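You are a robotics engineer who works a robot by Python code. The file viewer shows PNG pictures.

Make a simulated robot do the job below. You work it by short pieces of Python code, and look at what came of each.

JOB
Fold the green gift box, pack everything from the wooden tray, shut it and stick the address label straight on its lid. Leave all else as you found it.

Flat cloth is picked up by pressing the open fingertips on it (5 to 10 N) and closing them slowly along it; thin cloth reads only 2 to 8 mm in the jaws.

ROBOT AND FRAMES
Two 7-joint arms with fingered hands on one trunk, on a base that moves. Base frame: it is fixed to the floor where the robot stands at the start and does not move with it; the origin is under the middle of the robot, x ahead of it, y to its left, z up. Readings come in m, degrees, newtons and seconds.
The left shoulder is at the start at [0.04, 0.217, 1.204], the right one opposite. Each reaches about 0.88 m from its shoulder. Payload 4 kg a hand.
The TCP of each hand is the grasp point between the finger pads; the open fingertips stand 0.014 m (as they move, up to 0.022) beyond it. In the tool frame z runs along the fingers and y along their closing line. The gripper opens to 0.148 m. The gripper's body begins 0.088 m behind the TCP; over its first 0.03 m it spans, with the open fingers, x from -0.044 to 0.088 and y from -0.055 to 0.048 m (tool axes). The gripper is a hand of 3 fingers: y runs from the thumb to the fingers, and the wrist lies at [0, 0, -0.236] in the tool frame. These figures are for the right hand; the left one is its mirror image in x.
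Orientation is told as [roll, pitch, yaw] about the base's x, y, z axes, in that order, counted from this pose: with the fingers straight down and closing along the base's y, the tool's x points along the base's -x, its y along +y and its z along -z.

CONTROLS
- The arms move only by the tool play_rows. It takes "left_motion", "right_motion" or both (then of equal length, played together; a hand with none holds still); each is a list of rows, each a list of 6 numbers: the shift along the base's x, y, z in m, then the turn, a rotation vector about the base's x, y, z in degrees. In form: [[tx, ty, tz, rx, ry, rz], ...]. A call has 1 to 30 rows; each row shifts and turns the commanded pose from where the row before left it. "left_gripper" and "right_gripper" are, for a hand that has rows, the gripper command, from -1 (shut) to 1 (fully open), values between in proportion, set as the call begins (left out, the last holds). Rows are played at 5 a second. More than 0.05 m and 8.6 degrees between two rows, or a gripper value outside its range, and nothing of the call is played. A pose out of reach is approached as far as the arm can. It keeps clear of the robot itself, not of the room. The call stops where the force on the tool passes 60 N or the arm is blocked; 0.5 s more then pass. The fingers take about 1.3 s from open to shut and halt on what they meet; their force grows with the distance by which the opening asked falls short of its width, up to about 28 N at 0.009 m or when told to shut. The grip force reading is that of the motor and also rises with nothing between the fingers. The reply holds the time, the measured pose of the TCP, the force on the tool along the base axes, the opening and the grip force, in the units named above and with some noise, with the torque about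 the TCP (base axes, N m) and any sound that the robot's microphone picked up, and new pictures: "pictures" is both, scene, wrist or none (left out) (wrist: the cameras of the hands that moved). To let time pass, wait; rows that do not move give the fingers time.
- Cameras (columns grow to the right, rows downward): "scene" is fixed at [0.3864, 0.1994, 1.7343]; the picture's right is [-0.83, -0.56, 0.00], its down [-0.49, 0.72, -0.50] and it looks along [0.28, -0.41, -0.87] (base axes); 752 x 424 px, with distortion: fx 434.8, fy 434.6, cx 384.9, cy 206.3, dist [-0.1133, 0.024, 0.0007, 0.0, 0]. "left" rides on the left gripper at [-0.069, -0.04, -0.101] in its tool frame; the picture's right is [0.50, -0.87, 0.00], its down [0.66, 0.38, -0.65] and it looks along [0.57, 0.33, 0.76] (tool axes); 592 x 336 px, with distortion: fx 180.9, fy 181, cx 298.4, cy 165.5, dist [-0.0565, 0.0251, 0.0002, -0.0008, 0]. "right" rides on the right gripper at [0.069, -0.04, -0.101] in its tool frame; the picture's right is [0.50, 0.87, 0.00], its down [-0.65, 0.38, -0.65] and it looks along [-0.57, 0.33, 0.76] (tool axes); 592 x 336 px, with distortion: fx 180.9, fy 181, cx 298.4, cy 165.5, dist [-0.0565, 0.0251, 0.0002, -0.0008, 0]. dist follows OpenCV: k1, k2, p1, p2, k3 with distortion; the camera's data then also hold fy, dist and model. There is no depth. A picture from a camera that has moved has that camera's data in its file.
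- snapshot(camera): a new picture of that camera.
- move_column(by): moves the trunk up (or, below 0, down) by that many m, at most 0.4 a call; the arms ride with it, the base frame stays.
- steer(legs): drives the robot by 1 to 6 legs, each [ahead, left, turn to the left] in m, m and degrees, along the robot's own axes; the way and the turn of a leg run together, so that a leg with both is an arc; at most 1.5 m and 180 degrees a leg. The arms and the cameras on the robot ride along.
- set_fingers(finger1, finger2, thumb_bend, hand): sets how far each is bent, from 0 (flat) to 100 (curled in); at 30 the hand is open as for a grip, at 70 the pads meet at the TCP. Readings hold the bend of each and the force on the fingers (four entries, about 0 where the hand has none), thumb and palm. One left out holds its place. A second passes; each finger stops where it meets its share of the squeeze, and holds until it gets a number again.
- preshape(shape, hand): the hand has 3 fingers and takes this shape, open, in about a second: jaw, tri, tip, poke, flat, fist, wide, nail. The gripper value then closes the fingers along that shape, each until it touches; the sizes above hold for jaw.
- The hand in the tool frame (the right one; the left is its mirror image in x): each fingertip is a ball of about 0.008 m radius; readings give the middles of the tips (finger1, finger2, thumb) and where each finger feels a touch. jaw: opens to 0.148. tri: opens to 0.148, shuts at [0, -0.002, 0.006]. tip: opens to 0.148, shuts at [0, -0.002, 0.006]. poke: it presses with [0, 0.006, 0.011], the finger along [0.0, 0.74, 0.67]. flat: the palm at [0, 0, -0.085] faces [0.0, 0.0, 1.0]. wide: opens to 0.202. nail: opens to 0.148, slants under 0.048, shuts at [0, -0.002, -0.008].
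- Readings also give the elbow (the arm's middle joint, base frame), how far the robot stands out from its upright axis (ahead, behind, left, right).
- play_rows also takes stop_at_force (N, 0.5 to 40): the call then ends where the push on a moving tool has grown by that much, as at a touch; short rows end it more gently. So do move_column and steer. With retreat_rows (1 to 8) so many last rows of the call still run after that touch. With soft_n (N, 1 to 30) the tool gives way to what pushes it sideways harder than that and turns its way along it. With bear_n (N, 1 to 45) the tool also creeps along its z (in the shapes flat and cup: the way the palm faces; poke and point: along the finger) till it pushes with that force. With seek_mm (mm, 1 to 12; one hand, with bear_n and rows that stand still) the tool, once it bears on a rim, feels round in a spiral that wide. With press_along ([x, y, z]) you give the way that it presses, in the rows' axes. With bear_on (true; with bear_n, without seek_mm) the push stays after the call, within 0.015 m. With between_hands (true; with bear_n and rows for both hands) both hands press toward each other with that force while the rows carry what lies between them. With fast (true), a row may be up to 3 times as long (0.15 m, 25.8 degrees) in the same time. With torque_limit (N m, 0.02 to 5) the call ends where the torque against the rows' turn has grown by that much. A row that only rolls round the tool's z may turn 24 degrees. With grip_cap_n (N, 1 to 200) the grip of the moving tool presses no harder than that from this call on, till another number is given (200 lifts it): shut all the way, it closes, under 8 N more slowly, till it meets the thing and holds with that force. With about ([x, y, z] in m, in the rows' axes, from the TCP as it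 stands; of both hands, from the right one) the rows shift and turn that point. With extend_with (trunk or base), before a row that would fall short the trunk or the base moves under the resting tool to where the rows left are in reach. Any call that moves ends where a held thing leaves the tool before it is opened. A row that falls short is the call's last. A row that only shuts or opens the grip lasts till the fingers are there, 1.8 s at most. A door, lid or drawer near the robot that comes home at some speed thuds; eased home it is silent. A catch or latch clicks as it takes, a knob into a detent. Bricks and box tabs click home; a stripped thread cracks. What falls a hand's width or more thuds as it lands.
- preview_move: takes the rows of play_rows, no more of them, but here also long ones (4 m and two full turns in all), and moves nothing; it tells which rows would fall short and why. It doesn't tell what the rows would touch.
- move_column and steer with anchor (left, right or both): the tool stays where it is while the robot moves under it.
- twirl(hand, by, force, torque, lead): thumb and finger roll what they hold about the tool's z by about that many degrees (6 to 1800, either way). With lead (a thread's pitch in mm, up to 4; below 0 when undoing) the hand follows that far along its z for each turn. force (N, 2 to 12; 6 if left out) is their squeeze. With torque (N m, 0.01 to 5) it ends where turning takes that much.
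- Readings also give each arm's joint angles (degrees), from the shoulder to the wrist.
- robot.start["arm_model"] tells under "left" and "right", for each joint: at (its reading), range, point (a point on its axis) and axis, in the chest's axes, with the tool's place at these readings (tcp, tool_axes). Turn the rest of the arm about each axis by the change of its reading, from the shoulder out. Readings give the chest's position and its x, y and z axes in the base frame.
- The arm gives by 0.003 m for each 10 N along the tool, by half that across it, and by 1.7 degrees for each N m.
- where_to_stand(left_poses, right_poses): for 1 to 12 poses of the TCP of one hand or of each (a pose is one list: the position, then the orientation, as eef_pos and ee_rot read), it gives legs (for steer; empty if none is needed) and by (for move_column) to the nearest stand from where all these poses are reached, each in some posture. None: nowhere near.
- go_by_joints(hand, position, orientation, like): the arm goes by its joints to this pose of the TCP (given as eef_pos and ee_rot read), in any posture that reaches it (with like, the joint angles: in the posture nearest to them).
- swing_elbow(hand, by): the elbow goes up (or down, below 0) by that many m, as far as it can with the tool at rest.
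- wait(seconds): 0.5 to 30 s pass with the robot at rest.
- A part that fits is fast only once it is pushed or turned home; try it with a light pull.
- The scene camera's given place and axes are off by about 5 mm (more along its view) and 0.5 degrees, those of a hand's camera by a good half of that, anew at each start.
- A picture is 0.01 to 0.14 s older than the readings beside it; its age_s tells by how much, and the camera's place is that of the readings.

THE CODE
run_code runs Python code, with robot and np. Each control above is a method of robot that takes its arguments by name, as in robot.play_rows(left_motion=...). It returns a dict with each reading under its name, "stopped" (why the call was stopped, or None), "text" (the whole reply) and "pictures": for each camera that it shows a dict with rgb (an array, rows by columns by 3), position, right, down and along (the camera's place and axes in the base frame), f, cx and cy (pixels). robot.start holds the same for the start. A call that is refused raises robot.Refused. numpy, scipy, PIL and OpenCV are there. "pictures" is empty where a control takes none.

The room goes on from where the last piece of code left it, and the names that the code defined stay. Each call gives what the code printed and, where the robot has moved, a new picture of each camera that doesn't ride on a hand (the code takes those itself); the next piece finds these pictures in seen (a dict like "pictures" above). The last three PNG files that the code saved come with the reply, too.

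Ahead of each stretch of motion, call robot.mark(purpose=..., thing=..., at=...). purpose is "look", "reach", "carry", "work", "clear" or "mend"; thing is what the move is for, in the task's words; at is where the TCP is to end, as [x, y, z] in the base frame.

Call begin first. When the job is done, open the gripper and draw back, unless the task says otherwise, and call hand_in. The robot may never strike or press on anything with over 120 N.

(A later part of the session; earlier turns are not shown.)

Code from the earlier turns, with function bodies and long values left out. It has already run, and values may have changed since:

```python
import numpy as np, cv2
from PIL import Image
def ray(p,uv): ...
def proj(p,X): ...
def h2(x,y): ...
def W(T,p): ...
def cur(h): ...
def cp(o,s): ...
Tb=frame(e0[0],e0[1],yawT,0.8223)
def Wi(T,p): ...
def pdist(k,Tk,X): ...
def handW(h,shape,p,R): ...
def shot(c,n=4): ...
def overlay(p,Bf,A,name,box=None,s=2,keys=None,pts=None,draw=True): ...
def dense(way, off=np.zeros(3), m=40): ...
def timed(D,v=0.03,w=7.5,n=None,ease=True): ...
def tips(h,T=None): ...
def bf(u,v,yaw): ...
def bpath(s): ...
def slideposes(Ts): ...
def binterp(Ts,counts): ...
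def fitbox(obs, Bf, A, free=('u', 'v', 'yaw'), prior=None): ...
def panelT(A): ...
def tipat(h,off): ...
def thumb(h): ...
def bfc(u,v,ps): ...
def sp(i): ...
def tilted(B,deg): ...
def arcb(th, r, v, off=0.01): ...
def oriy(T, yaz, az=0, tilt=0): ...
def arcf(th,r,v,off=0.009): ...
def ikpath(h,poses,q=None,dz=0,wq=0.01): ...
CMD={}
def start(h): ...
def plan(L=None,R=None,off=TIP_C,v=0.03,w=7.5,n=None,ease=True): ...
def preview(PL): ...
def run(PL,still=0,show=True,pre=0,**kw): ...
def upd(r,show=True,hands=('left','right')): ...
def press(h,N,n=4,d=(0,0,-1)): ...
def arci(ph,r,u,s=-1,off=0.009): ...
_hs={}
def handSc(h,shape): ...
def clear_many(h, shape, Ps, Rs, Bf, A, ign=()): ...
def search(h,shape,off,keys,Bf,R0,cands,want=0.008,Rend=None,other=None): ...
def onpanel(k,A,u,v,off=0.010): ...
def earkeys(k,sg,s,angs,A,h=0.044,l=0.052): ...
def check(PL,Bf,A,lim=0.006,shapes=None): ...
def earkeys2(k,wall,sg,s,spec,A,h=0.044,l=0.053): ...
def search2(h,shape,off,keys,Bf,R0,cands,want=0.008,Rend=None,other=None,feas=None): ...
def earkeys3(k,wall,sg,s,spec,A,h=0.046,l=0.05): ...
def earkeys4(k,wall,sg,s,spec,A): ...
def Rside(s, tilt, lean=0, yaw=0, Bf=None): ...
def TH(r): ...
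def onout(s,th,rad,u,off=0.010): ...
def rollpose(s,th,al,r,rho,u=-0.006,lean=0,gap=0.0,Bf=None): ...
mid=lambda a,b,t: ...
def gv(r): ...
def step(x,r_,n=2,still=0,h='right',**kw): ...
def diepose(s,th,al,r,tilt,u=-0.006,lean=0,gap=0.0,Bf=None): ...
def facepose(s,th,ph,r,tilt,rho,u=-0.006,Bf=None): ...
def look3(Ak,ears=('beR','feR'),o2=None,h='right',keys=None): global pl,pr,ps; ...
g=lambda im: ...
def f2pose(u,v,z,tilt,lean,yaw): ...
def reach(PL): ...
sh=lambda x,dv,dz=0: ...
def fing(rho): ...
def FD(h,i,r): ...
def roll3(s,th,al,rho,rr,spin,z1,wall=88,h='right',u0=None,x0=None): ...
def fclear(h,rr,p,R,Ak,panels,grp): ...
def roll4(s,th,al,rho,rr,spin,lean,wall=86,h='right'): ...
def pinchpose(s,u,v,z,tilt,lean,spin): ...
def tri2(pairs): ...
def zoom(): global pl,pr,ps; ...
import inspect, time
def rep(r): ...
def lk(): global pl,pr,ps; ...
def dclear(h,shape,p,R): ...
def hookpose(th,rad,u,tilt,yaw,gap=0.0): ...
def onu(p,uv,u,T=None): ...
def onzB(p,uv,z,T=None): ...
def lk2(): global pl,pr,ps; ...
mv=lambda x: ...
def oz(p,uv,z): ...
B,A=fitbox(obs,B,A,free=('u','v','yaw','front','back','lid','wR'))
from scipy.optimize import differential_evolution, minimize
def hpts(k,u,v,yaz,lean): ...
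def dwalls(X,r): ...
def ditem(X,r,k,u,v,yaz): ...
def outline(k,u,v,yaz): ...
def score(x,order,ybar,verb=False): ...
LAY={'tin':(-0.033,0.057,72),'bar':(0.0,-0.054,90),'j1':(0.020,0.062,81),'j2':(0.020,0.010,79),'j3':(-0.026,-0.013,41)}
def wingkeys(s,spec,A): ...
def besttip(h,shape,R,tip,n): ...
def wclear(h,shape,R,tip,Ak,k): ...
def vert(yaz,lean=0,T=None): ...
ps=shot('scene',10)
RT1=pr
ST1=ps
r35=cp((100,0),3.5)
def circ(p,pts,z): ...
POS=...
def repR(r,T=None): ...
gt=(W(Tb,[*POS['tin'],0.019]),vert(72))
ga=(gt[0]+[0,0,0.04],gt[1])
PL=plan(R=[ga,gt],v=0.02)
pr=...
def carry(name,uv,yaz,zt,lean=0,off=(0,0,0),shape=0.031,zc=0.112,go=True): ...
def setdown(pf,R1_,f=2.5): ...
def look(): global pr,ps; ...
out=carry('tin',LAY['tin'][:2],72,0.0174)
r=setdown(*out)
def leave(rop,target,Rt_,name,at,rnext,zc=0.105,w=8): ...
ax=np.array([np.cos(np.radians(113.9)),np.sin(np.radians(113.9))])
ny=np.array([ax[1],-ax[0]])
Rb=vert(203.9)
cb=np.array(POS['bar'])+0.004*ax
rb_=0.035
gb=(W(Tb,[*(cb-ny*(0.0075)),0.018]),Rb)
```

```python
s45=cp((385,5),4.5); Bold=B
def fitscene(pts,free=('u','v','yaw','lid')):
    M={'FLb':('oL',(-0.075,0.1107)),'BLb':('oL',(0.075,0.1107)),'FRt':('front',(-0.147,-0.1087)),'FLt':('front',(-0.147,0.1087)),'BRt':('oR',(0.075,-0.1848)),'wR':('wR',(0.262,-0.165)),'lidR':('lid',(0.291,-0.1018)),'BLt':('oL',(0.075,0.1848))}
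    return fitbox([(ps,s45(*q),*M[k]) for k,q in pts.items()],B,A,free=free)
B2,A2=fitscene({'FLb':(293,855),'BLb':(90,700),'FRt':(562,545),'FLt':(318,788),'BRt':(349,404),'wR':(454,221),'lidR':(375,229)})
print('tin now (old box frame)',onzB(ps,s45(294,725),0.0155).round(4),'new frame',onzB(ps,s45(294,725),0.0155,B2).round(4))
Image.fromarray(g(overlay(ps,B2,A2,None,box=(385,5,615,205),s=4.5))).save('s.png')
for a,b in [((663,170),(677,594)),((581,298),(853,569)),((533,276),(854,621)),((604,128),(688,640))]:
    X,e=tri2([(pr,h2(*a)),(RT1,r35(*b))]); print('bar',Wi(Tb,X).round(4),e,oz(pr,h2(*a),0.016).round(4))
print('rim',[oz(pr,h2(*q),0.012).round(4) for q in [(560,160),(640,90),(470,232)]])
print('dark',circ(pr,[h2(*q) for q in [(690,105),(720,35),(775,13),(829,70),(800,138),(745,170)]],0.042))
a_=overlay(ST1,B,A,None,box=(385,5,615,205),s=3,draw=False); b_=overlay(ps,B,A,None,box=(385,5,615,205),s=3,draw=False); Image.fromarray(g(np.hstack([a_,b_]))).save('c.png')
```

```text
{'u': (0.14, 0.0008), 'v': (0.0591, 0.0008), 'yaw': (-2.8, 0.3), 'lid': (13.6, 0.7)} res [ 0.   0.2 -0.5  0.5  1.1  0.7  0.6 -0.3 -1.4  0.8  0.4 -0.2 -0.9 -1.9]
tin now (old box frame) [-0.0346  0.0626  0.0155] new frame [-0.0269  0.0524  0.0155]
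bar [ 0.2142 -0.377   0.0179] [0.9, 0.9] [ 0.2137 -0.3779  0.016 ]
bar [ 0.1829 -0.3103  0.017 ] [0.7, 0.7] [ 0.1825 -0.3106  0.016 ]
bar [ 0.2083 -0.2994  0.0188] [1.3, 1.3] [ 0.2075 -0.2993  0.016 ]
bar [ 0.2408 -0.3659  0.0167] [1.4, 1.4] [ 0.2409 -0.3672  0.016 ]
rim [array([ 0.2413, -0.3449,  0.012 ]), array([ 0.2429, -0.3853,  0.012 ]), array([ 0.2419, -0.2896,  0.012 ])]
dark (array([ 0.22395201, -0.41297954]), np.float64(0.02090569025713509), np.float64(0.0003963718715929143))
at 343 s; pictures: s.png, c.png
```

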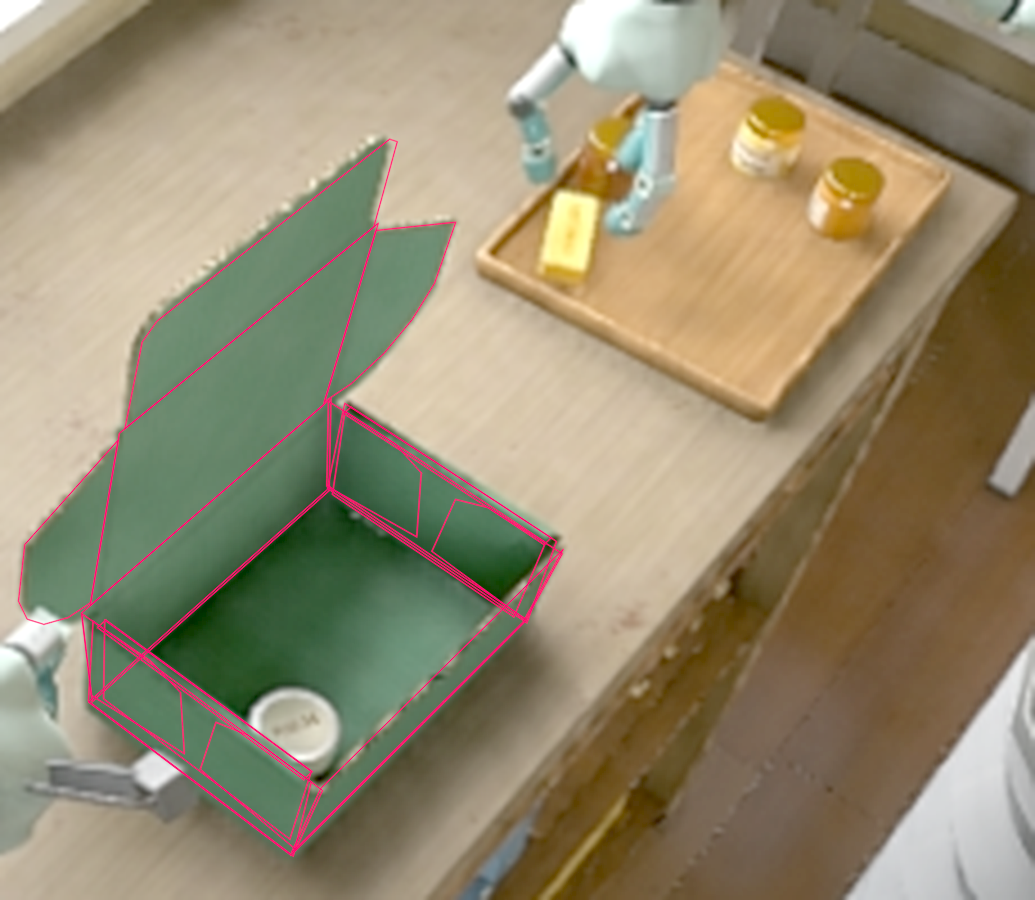

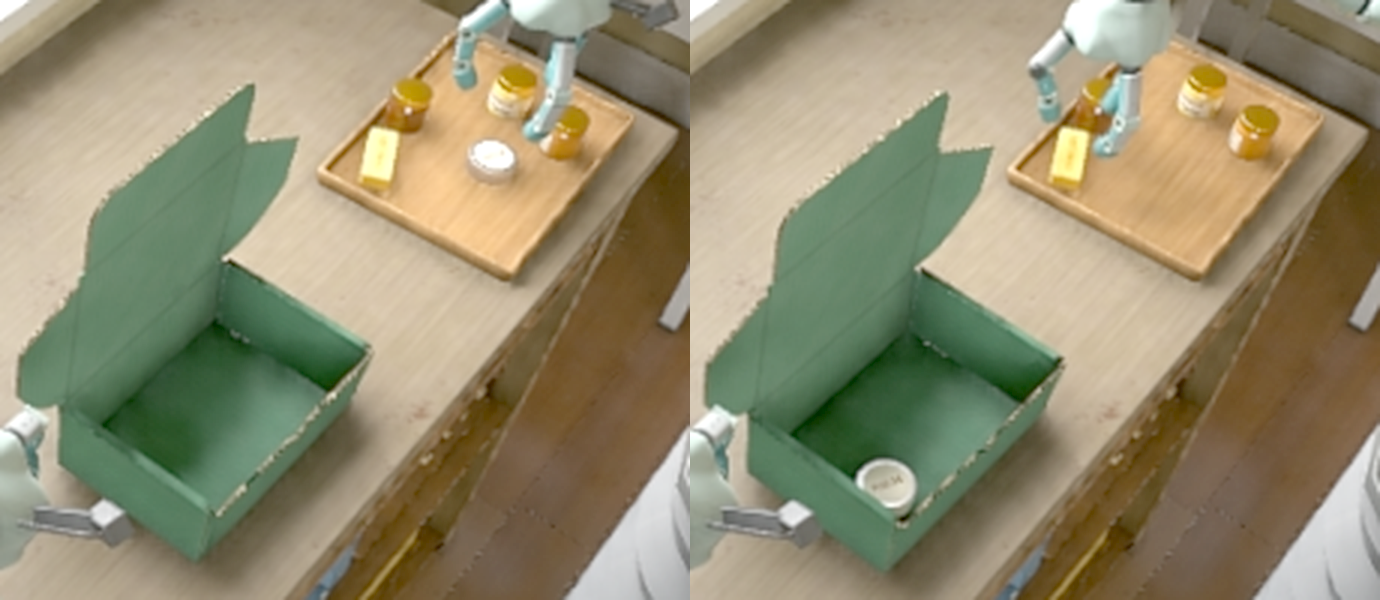

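```python
B,A=B2,A2
def drawhand(p,h,shape,box,s):
    im=g(overlay(p,B,A,None,box=box,s=s,draw=False)).copy(); X,r_,N=handW(h,shape,*cur(h)); uv=proj(p,X); dist=np.linalg.norm(X-p['position'],axis=1); dirs=(X-p['position'])/dist[:,None]
    for x,rr,q,dd in zip(X,r_,uv,dirs):
        if not np.isfinite(q).all(): continue
        e=np.cross(dd,p['down']); e/=np.linalg.norm(e); rad=np.linalg.norm(proj(p,x+e*rr)[0]-q)*s; m=(q-box[:2]+.5)*s-.5
        if np.isfinite(rad): cv2.circle(im,tuple((m*16).astype(int)),int(rad*16),(255,0,60),1,cv2.LINE_AA,4)
    return im
ps=shot('scene',12)
a_=drawhand(ps,'right',0.035,(485,0,555,70),10); b_=g(overlay(ps,B,A,None,box=(485,0,555,70),s=10,draw=False)); Image.fromarray(np.hstack([a_,b_])).save('s.png')
a_=drawhand(ps,'left',0.008,(310,125,440,245),5.5); b_=g(overlay(ps,B,A,None,box=(310,125,440,245),s=5.5,draw=False)); Image.fromarray(np.hstack([a_,b_])).save('l.png')
Image.fromarray(drawhand(pr,'right',0.035,(0,0,592,336),2)).save('r.png')
```

```text
at 343 s; pictures: s.png, l.png, r.png
```

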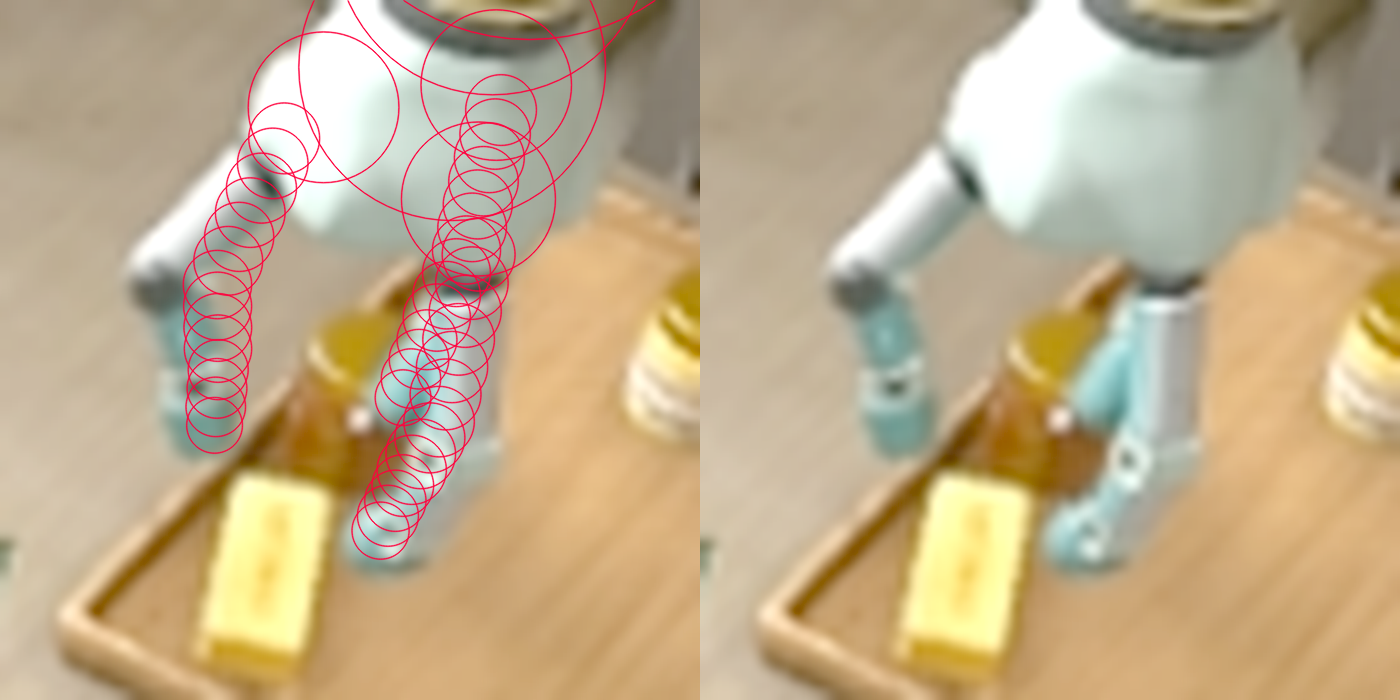

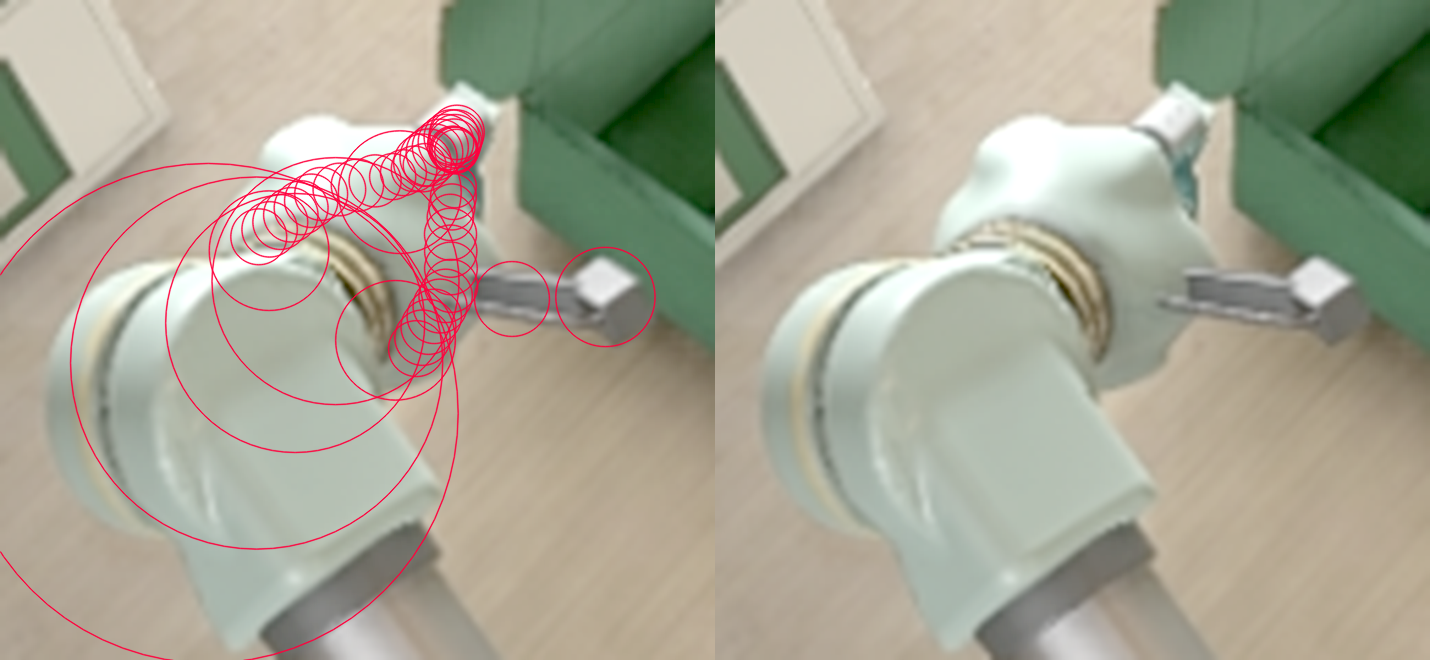

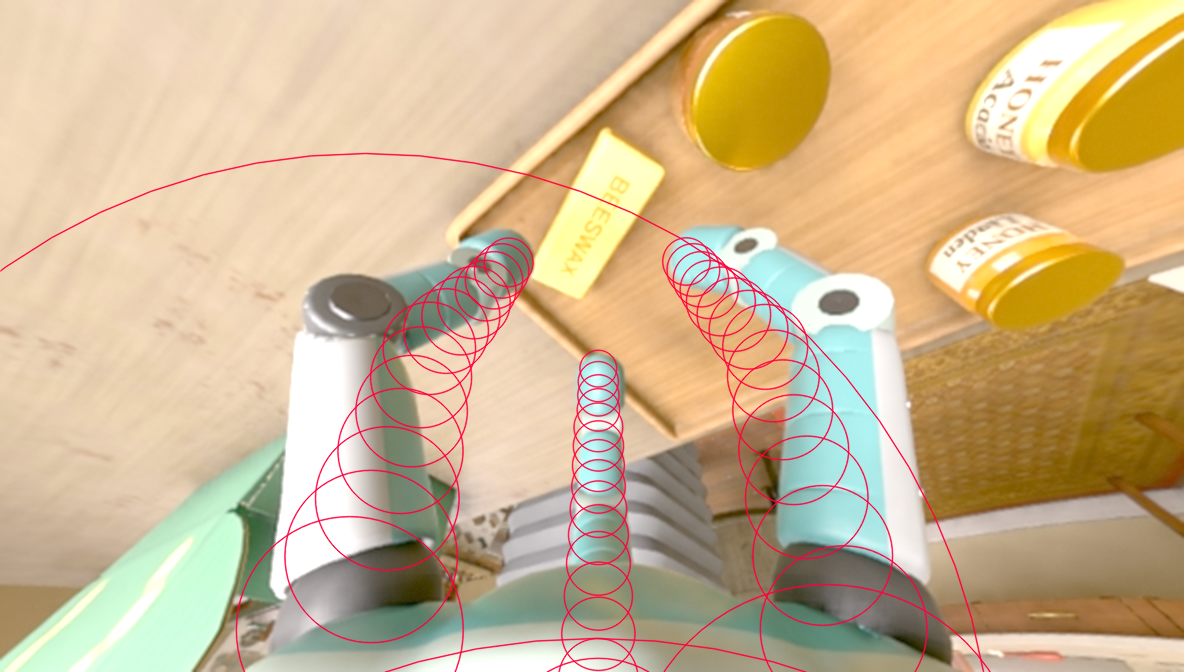

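```python
p,R=cur('right'); o=R.T@(pr['position']-p)
def jz(px,i,w=0.009):
    d=R.T@ray(pr,h2(*px)); e=np.array([(0.866,0.5,0),(0,0,0),(0,-1,0)][i]); n=np.cross([0,0,1],e); n=n*np.sign(n@o); X=o+d*(w-n@o)/(n@d); return round(X@e,4),round(X[2],4)
for r_,a,b,c_,d_ in [(0.008,(739,327),(660,286),(477,326),(571,303)),(0.030,(824,303),(731,251),(372,302),(497,272)),(0.035,(839,301),(746,244),(360,299),(477,264)),(0.044,(868,299),(772,236),(331,296),(455,255)),(0.048,(877,299),(785,232),(323,299),(444,250))]:
    print(r_,'PIP',jz(a,0),jz(c_,2),'DIP',jz(b,0),jz(d_,2),'model',np.round(fing(r_),4).tolist()[1:3])
print('base',jz((835,590),0),jz((360,590),2))
```

```text
0.008 PIP (np.float64(0.0415), np.float64(-0.042)) (np.float64(0.0371), np.float64(-0.0387)) DIP (np.float64(0.0264), np.float64(-0.0145)) (np.float64(0.0142), np.float64(-0.0144)) model [[0.033, -0.041], [0.015, -0.012]]
0.03 PIP (np.float64(0.0583), np.float64(-0.0446)) (np.float64(0.0582), np.float64(-0.0435)) DIP (np.float64(0.0479), np.float64(-0.0134)) (np.float64(0.0374), np.float64(-0.0153)) model [[0.0428, -0.0416], [0.034, -0.0132]]
0.035 PIP (np.float64(0.0607), np.float64(-0.0456)) (np.float64(0.0603), np.float64(-0.0439)) DIP (np.float64(0.0521), np.float64(-0.0134)) (np.float64(0.0431), np.float64(-0.0157)) model [[0.045, -0.0419], [0.0384, -0.0135]]
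0.044 PIP (np.float64(0.0649), np.float64(-0.0478)) (np.float64(0.0647), np.float64(-0.0459)) DIP (np.float64(0.0586), np.float64(-0.0151)) (np.float64(0.0492), np.float64(-0.016)) model [[0.0491, -0.0427], [0.0461, -0.0139]]
0.048 PIP (np.float64(0.066), np.float64(-0.0486)) (np.float64(0.0654), np.float64(-0.0474)) DIP (np.float64(0.0617), np.float64(-0.0159)) (np.float64(0.0522), np.float64(-0.016)) model [[0.0508, -0.043], [0.0496, -0.0142]]
base (np.float64(0.0391), np.float64(-0.0907)) (np.float64(0.0388), np.float64(-0.0905))
at 343 s; pictures: none, as the robot has not moved
```

```python
_r=[0.008,0.030,0.035,0.044,0.048,0.082]
def fing2(rho,th):
    I=lambda y:float(np.interp(rho,_r,y))
    pip=(I([0.037 if th else 0.0415,0.0583,0.0605,0.0648,0.066,0.074]),I([-0.040,-0.044,-0.045,-0.047,-0.048,-0.052]))
    dip=(I([0.0142,0.0374,0.0431,0.0492,0.0522,0.079] if th else [0.0264,0.0479,0.0521,0.0586,0.0617,0.081]),I([-0.0144,-0.0144,-0.0145,-0.0155,-0.016,-0.018]))
    return [(0.039,-0.091),pip,dip,(rho,0.006)]
def handS(h,shape):
    if shape=='poke': F=[[(0.038,-0.093),(0.0645,-0.048),(0.039,-0.025),(0.0165,-0.031)]]*2+[[(0.038,-0.093),(0.0305,-0.0414),(0.0123,-0.009),(-0.0017,0.006)]]
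    else:
        rr=shape if isinstance(shape,(list,tuple)) else [shape]*3; F=[fing2(x,i==2) for i,x in enumerate(rr)]
    S=[];N=[]
    for nm,d,f in zip(['f1','f2','th'],[(0.866,0.5),(-0.866,0.5),(0,-1)],F):
        P_=np.array([(r*d[0],r*d[1],z) for r,z in f])
        for i,n in enumerate([6,4,3]):
            for t in np.arange(n)/n: S.append([*(P_[i]*(1-t)+P_[i+1]*t),[0.0115,0.0115 if t==0 else 0.0098,0.0088][i]]); N.append(nm+str(i+1))
        S.append([*P_[3],0.008]); N.append(nm+'tip')
        S.append([0.03*d[0],0.03*d[1],-0.105,0.023]); N.append('palm')
    for x,nm in [([0,0,-0.125,0.046],'palm'),([0,0,-0.165,0.04],'neck'),([0,0,-0.2,0.055],'wrist'),([0,0,-0.24,0.07],'wrist'),([0.074,-0.043,-0.107,0.017],'cam'),([0.05,-0.029,-0.12,0.012],'cam')]: S.append(x); N.append(nm)
    S=np.array(S)
    if h=='left': S[:,0]*=-1
    return S,N
_hs.clear()
IT={'bar':dict(r=0.033,z=0.010,h=0.015),'tin':dict(r=0.0375,z=0.0115,h=0.016,R=0.025),'j':dict(r=0.031,z=0.033,h=0.041,R=0.022)}
HS={k:handS('right',v['r'])[0] for k,v in IT.items()}
def score2(x,order,fixed,verb=False,yprev=150):
    c=[]; pl_=list(fixed); ys=[]
    for i,k in enumerate(order):
        u,v,y=x[3*i:3*i+3]; X,r=hpts(k,u,v,y,4 if k=='j' else 0); O,ro=outline(k,u,v,y)
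        m=[dwalls(X,r),(O[:,0]-ro+0.064).min(),(0.070-O[:,0]-ro).min(),(0.096-np.abs(O[:,1])-ro).min()]+[ditem(X,r,*q) for q in pl_]+[ditem(O,ro,*q) for q in pl_]
        c+=m; pl_.append((k,u,v,y)); ys.append(y)
        if verb: print('  ',k,round(u,3),round(v,3),round(y),np.round(np.array(m)*1000).astype(int))
    return np.log(np.exp(-np.array(c)/0.001).sum())*0.001+np.abs(np.diff(ys)).sum()*0.000005
FIX=[('tin',-0.027,0.053,0)]; sc_=np.tile([.01,.01,20],4); order=['bar','j','j','j']; res=[]; t0=time.time(); rng=np.random.default_rng(1)
starts=[[0,-.05,150, .02,.05,90, .02,.0,60, -.028,-.0,60],[0,-.055,270, .02,.05,90, .02,.0,60, -.028,-.0,60],[-.03,-.03,180, .02,.055,90, .02,.005,60, .015,-.045,30],[.035,.0,180, -.02,.0,60, -.01,-.05,30, .02,.05,90],[.04,-.03,180, .02,.045,90, -.01,-.0,60, -.01,-.05,30],[0.01,-.045,210, .02,.055,90, .02,.01,60, -.03,-.0,60],[0,-.0,90, .02,.05,90, .02,-.045,30, -.028,-.045,60],[0.035,.035,180, .02,-.035,30, -.02,-.0,60, -.028,-.045,60]]
for x0 in starts:
    o=minimize(lambda z:score2(z*sc_,order,FIX)*1000,np.array(x0)/sc_,method='L-BFGS-B',bounds=[(-5,5),(-8,8),(3,11.5)]+[(-4,4),(-8,8),(-1.5,7)]*3,options=dict(maxiter=60))
    res.append((o.fun,o.x*sc_)); print(round(o.fun,1)); score2(o.x*sc_,order,FIX,True)
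```

```text
7.8
   bar -0.004 -0.057 133 [-2 22 36  3 33 58]
   j 0.022 0.052 90 [ 2 64 26 22  7 38  2 50]
   j 0.017 0.004 74 [ 1 59 31 70 10  9  7 19  2  4]
   j -0.036 0.0 63 [-2  6 84 74 12 27 23 -7  7 26 34  9]
15.6
   bar -0.004 0.035 223 [ -7  23  37  23 -13 -14]
   j 0.021 0.052 90 [ 3 63 27 22  7  9  1 -7]
   j 0.026 -0.005 60 [-10  68  22  69  20   9  -3  32 -10  13]
   j -0.028 -0.0 59 [ 6 14 76 74  9 13 23 -7  6  5 28 11]
-0.2
   bar -0.022 -0.03 178 [ 5 26 76 27 17 20]
   j 0.022 0.064 92 [ 2 64 26 10 10 35  4 41]
   j 0.021 0.017 95 [ 3 63 27 57  8 20  7 13  7  3]
   j 0.019 -0.058 34 [ 3 61 29 16 53  9 43  3 73  4 78 31]
0.5
   bar 0.012 -0.003 147 [ 2 43 25 53  3 24]
   j -0.032 0.003 60 [ 3 10 80 71  9 12  4  3]
   j -0.01 -0.063 28 [ 2 32 58 11 50 10  3 71  3 26]
   j 0.022 0.064 92 [ 2 64 26 10  9 10 30 56  3  4 38 87]
-0.2
   bar -0.003 -0.019 80 [ 9 21 33 55  5 27]
   j 0.022 0.064 92 [ 2 64 26 10  9 37  3 49]
   j 0.013 0.018 82 [ 7 55 35 56  7 10 10  6  2  3]
   j -0.007 -0.059 140 [ 2 35 55 15 50 10 47  7 66  2 82 35]
-1.5
   bar 0.008 -0.052 137 [ 6 35 25  6 34 58]
   j 0.022 0.063 92 [ 2 64 26 11  9 41  3 55]
   j 0.016 0.014 91 [ 8 58 32 60  8 10  9 11  6  6]
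   j -0.028 -0.025 61 [ 6 14 76 49 25 13 58  8 31  7 58 15]
3.8
   bar -0.001 -0.003 97 [ 9 23 32 73  1 19]
   j 0.021 0.05 89 [ 2 63 27 24  7 10  1 13]
   j 0.026 -0.044 30 [-2 68 22 30 50 10 18 64  7 50]
   j -0.038 -0.047 60 [-2  4 86 27 45 16 68 -2 53  2 70 21]
3.6
   bar 0.017 0.035 166 [-2 57 29 20 -1  8]
   j 0.025 -0.027 29 [ 0 67 23 47 40 10 49  0]
   j -0.029 0.004 57 [ 3 13 77 70  8 12  4  2  0 19]
   j -0.037 -0.045 60 [-1  5 85 29 43 42  0  0 51 34 20  6]
at 343 s; pictures: none, as the robot has not moved
```

```python
LAY={'bar':(0.008,-0.052,137),'j1':(0.022,0.062,92),'j2':(0.016,0.012,91),'j3':(-0.028,-0.025,61)}
POS['bar']=(0.2114,-0.3384); POS['dark']=(0.2255,-0.4115)
cb=np.array(POS['bar'])+0.005*ax; gb=(W(Tb,[*(cb-ny*0.0093),0.018]),Rb)
CMD.clear(); r=run(plan(R=[(gb[0]+[0,0,0.016],Rb)],v=0.016),show=False); repR(r); print(Wi(Tb,gb[0]))
r=run(plan(R=[gb],v=0.008),show=False); repR(r)
pr=shot('right',3); Image.fromarray(overlay(pr,B,A,None,s=2,draw=False)).save('r.png')
if np.linalg.norm(r['right_wrist_force'])<3 and max(r['right_finger forces'])<1.5:
    r=upd(robot.play_rows(right_motion=[[0]*6],right_gripper=-1,grip_cap_n=8),show=False); repR(r)
    pr=shot('right',3); Image.fromarray(overlay(pr,B,A,None,s=2,draw=False)).save('r2.png')
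```

```text
t 344.5 None [] F [-0.1  0.9  0. ] gap 0.0549 0.0 ff [0.0, 0.1, 0.1, 0.0, 0.1, 0.1] [55.0, 55.0, 55.0] tcp [ 0.2001 -0.3375  0.0319] [[0.1956, -0.373, 0.0256], [0.1709, -0.3164, 0.0266], [0.2318, -0.3235, 0.0259]] [48.9, 34.1, -41.3, 59.0, 86.1, -109.0, -157.7]
[ 0.20087173 -0.33759655  0.018     ]
t 345.6 None [] F [0.7 0.2 0. ] gap 0.0549 0.1 ff [0.0, 0.1, 0.0, 0.1, 0.0, 0.0] [55.0, 55.0, 55.0] tcp [ 0.2016 -0.3372  0.0184] [[0.1974, -0.3728, 0.0123], [0.1722, -0.3165, 0.0128], [0.2332, -0.3229, 0.0125]] [48.3, 33.3, -41.5, 57.0, 83.8, -106.1, -160.3]
t 346.9 None [] F [-0.7  0.1  0.4] gap 0.0398 5.4 ff [0.1, 0.7, 0.0, 0.0, 0.6, 0.1] [59.0, 61.0, 58.0] tcp [ 0.2015 -0.3373  0.0184] [[0.1994, -0.3664, 0.0119], [0.1813, -0.3234, 0.0118], [0.2299, -0.3237, 0.0113]] [48.3, 33.3, -41.5, 57.1, 83.7, -106.1, -160.3]
at 347 s; pictures: scene, r.png, r2.png
```

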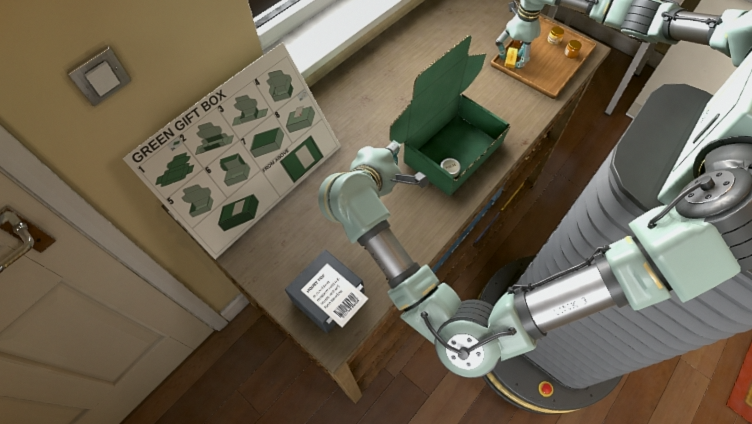

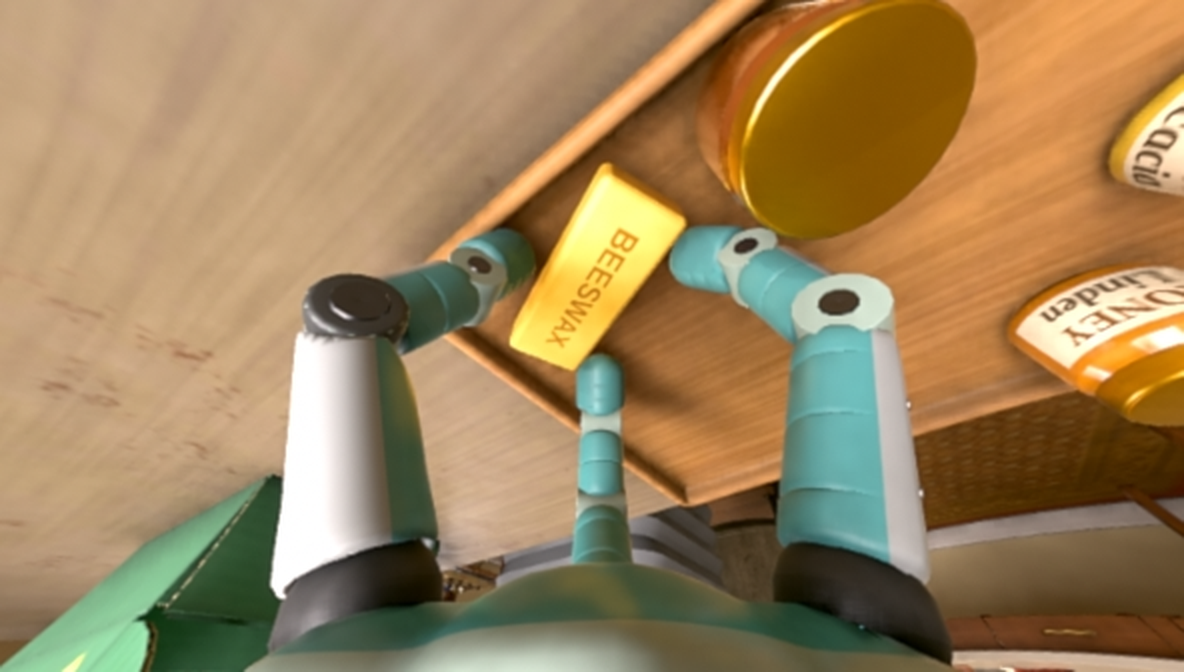

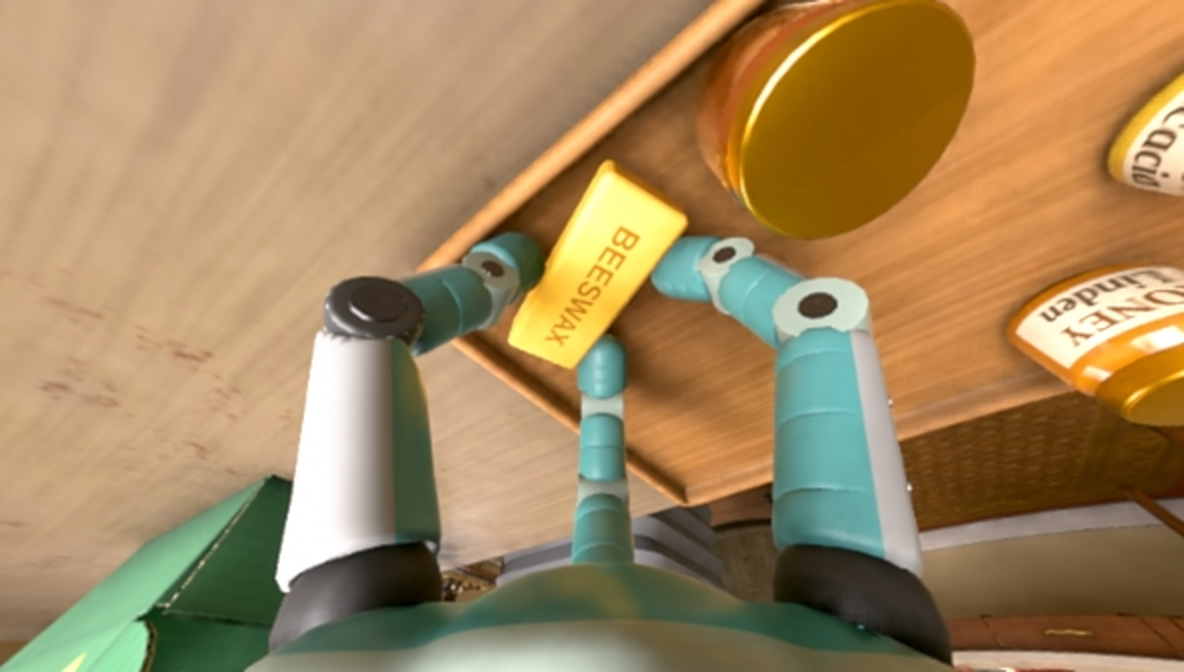

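```python
r=upd(robot.play_rows(right_motion=[[0]*6]*3,right_gripper=-1,grip_cap_n=10),show=False); repR(r)
pr=shot('right',3); Image.fromarray(overlay(pr,B,A,None,s=2,draw=False)).save('r2.png')
Q=np.array([oz(pr,h2(*q),0.016) for q in [(608,160),(688,217),(571,368),(508,342)]]); p,R=cur('right'); offb=R.T@(W(Tb,Q.mean(0))-p); offb[2]=0; print(offb)
if r['right_finger forces'][4]>3 and r['right_finger_gap']>0.025:
    out=carry('wax bar',LAY['bar'][:2],137,0.0160,off=offb); look()
```

```text
t 348.2 None [] F [ 1.  -0.9 -0.4] gap 0.0378 10.0 ff [5.5, 6.2, 0.1, 0.0, 11.8, 0.1] [65.0, 66.0, 58.0] tcp [ 0.2016 -0.3373  0.0182] [[0.1979, -0.3579, 0.0155], [0.1863, -0.3286, 0.0141], [0.2293, -0.3254, 0.0116]] [48.3, 33.3, -41.5, 57.0, 83.7, -106.1, -160.3]
[ 0.00680001 -0.00951743  0.        ]
right 9 [(-12, 'wR', 'th1'), (-10, 'wR', 'th2'), (2, 'wR', 'th3'), (4, 'wR', 'palm')]
right 10 [(-4, 'wR', 'th2'), (-2, 'wR', 'th1'), (3, 'tuck', 'wrist')]
right 12 [(3, 'tuck', 'wrist')]
right 13 [(-4, 'tuck', 'wrist')]
right 14 [(-6, 'tuck', 'wrist')]
right 15 [(-9, 'tuck', 'wrist')]
right 16 [(-9, 'tuck', 'wrist')]
right 17 [(-8, 'tuck', 'wrist')]
right 18 [(-8, 'tuck', 'wrist')]
hands (186, 'f13', 'wrist')
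t 351.6 None [] F [-0.2  0.4  0.9] gap 0.0375 9.9 ff [6.1, 5.1, 0.0, 0.0, 10.6, 0.1] [64.0, 65.0, 58.0] tcp [ 0.0045 -0.038   0.0668] [[-0.0152, -0.0442, 0.0628], [0.0097, -0.02, 0.0622], [0.0258, -0.0578, 0.0613]] [56.9, 9.1, -67.6, 77.5, 94.9, -119.6, -33.4]
at 352 s; pictures: scene, r2.png, s.png, r.png
```

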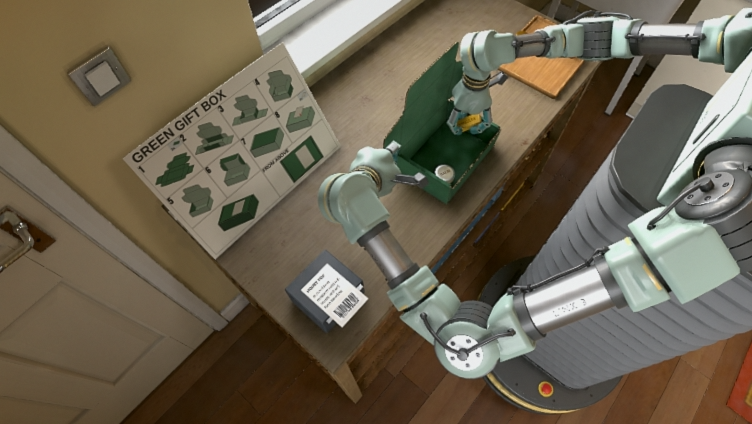

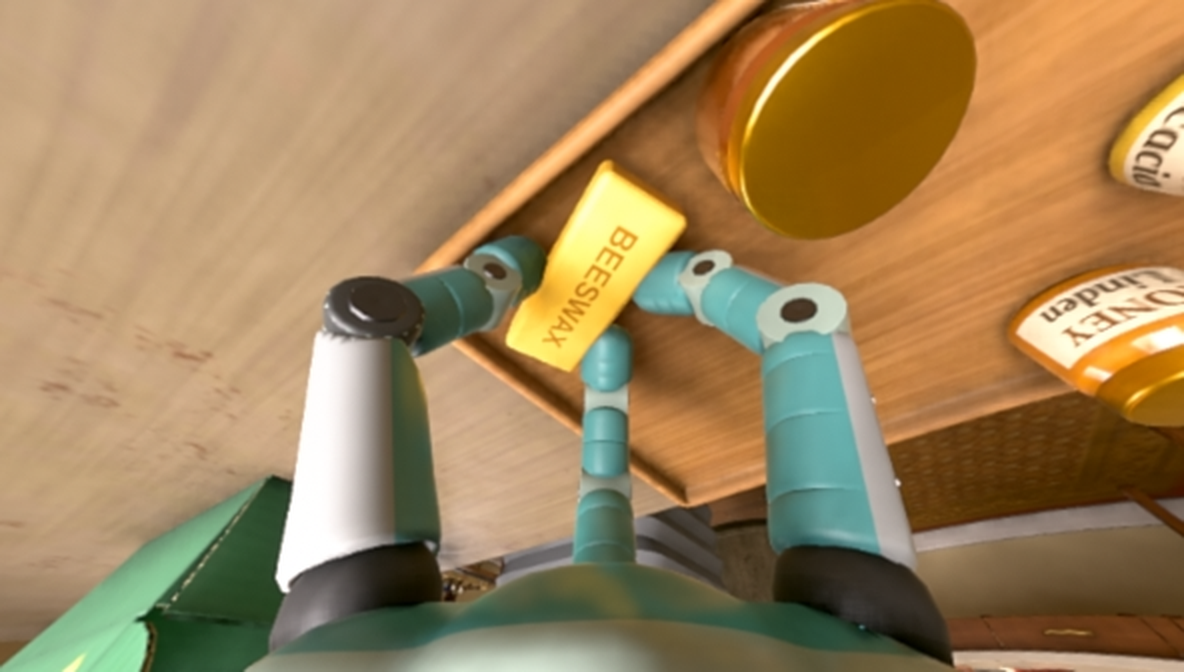

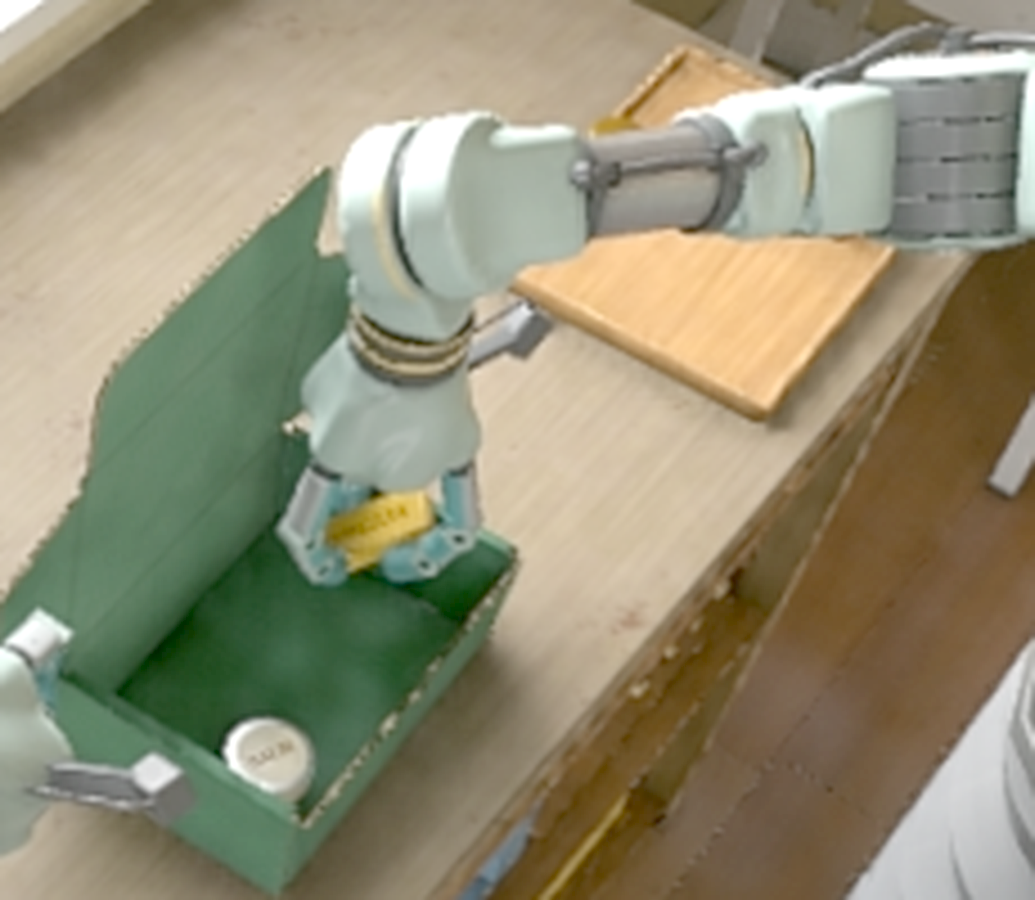

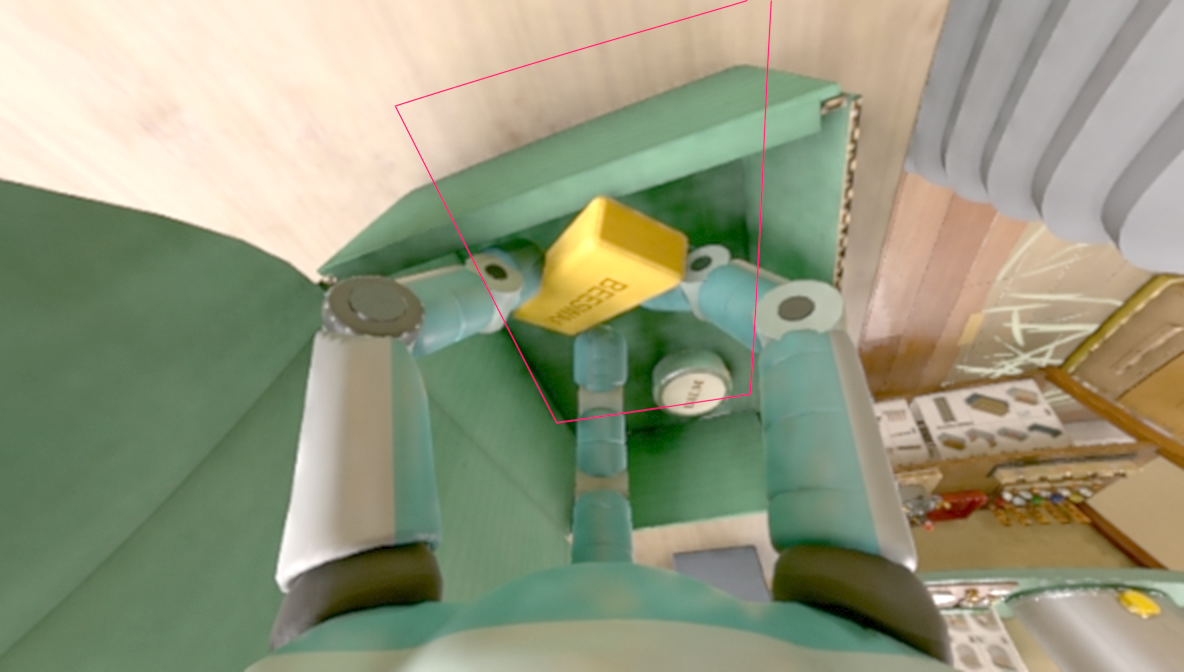

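```python
ps=shot('scene',12); pr=shot('right',6); pl=shot('left',4)
M=lambda k,q,uv,cam=None:(cam or ps,q,k,uv)
obs=[(ps,s45(279,893),'oL',(-0.075,0.1107)),(ps,s45(518,556),'front',(-0.147,-0.1087)),(ps,s45(302,826),'front',(-0.147,0.1087)),(ps,s45(300,428),'oR',(0.075,-0.1848)),(ps,s45(319,252),'lid',(0.291,-0.1018)),(ps,s45(72,674),'oL',(0.075,0.1848)),
     (pr,h2(745,65),'oR',(-0.075,-0.1112)),(pr,h2(410,191),'oR',(0.075,-0.1112)),(pr,h2(838,85),'oR',(-0.075,-0.1848)),(pr,h2(318,270),'oR',(0.075,-0.1848)),(pr,h2(857,96),'front',(-0.147,-0.1087)),(pr,h2(150,212),'wR',(0.19,-0.1561))]
B,A=fitbox(obs,B,A,free=('u','v','yaw','lid','wR','front'))
print('tin',onzB(ps,s45(268,756),0.0155).round(4),onzB(pr,h2(694,393),0.0155).round(4),'tips',tips('right',B).tolist(),Wi(B,cur('right')[0]))
Image.fromarray(g(overlay(ps,B,A,None,box=(375,25,525,215),s=5.5))).save('s.png')
Image.fromarray(g(overlay(ps,B,A,None,box=(440,95,505,150),s=14,draw=False))).save('s2.png')
Image.fromarray(g(overlay(pr,B,A,None,box=(220,80,380,200),s=7,draw=False))).save('r.png')
```

```text
{'u': (0.1415, 0.0005), 'v': (0.0849, 0.0003), 'yaw': (2.7, 0.2), 'lid': (11.0, 0.6), 'wR': (41.2, 1.2), 'front': (85.8, 0.7)} res [ 1.3 -2.6  1.1 -1.6  1.1 -3.5 -2.1  0.3 -4.1 -1.4 -2.7 -1.1 -1.1 -1.8
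 -0.1  2.4 -2.7  0.1 -1.1  2.7  1.1 -1.2  4.9 -0.3]
tin [-0.0245  0.0552  0.0155] [-0.0267  0.0574  0.0155] tips [[-0.022, -0.0682, 0.0628], [0.0051, -0.0465, 0.0622], [0.0176, -0.0856, 0.0613]] [-0.00174252 -0.06387793  0.06677653]
at 352 s; pictures: s.png, s2.png, r.png
```

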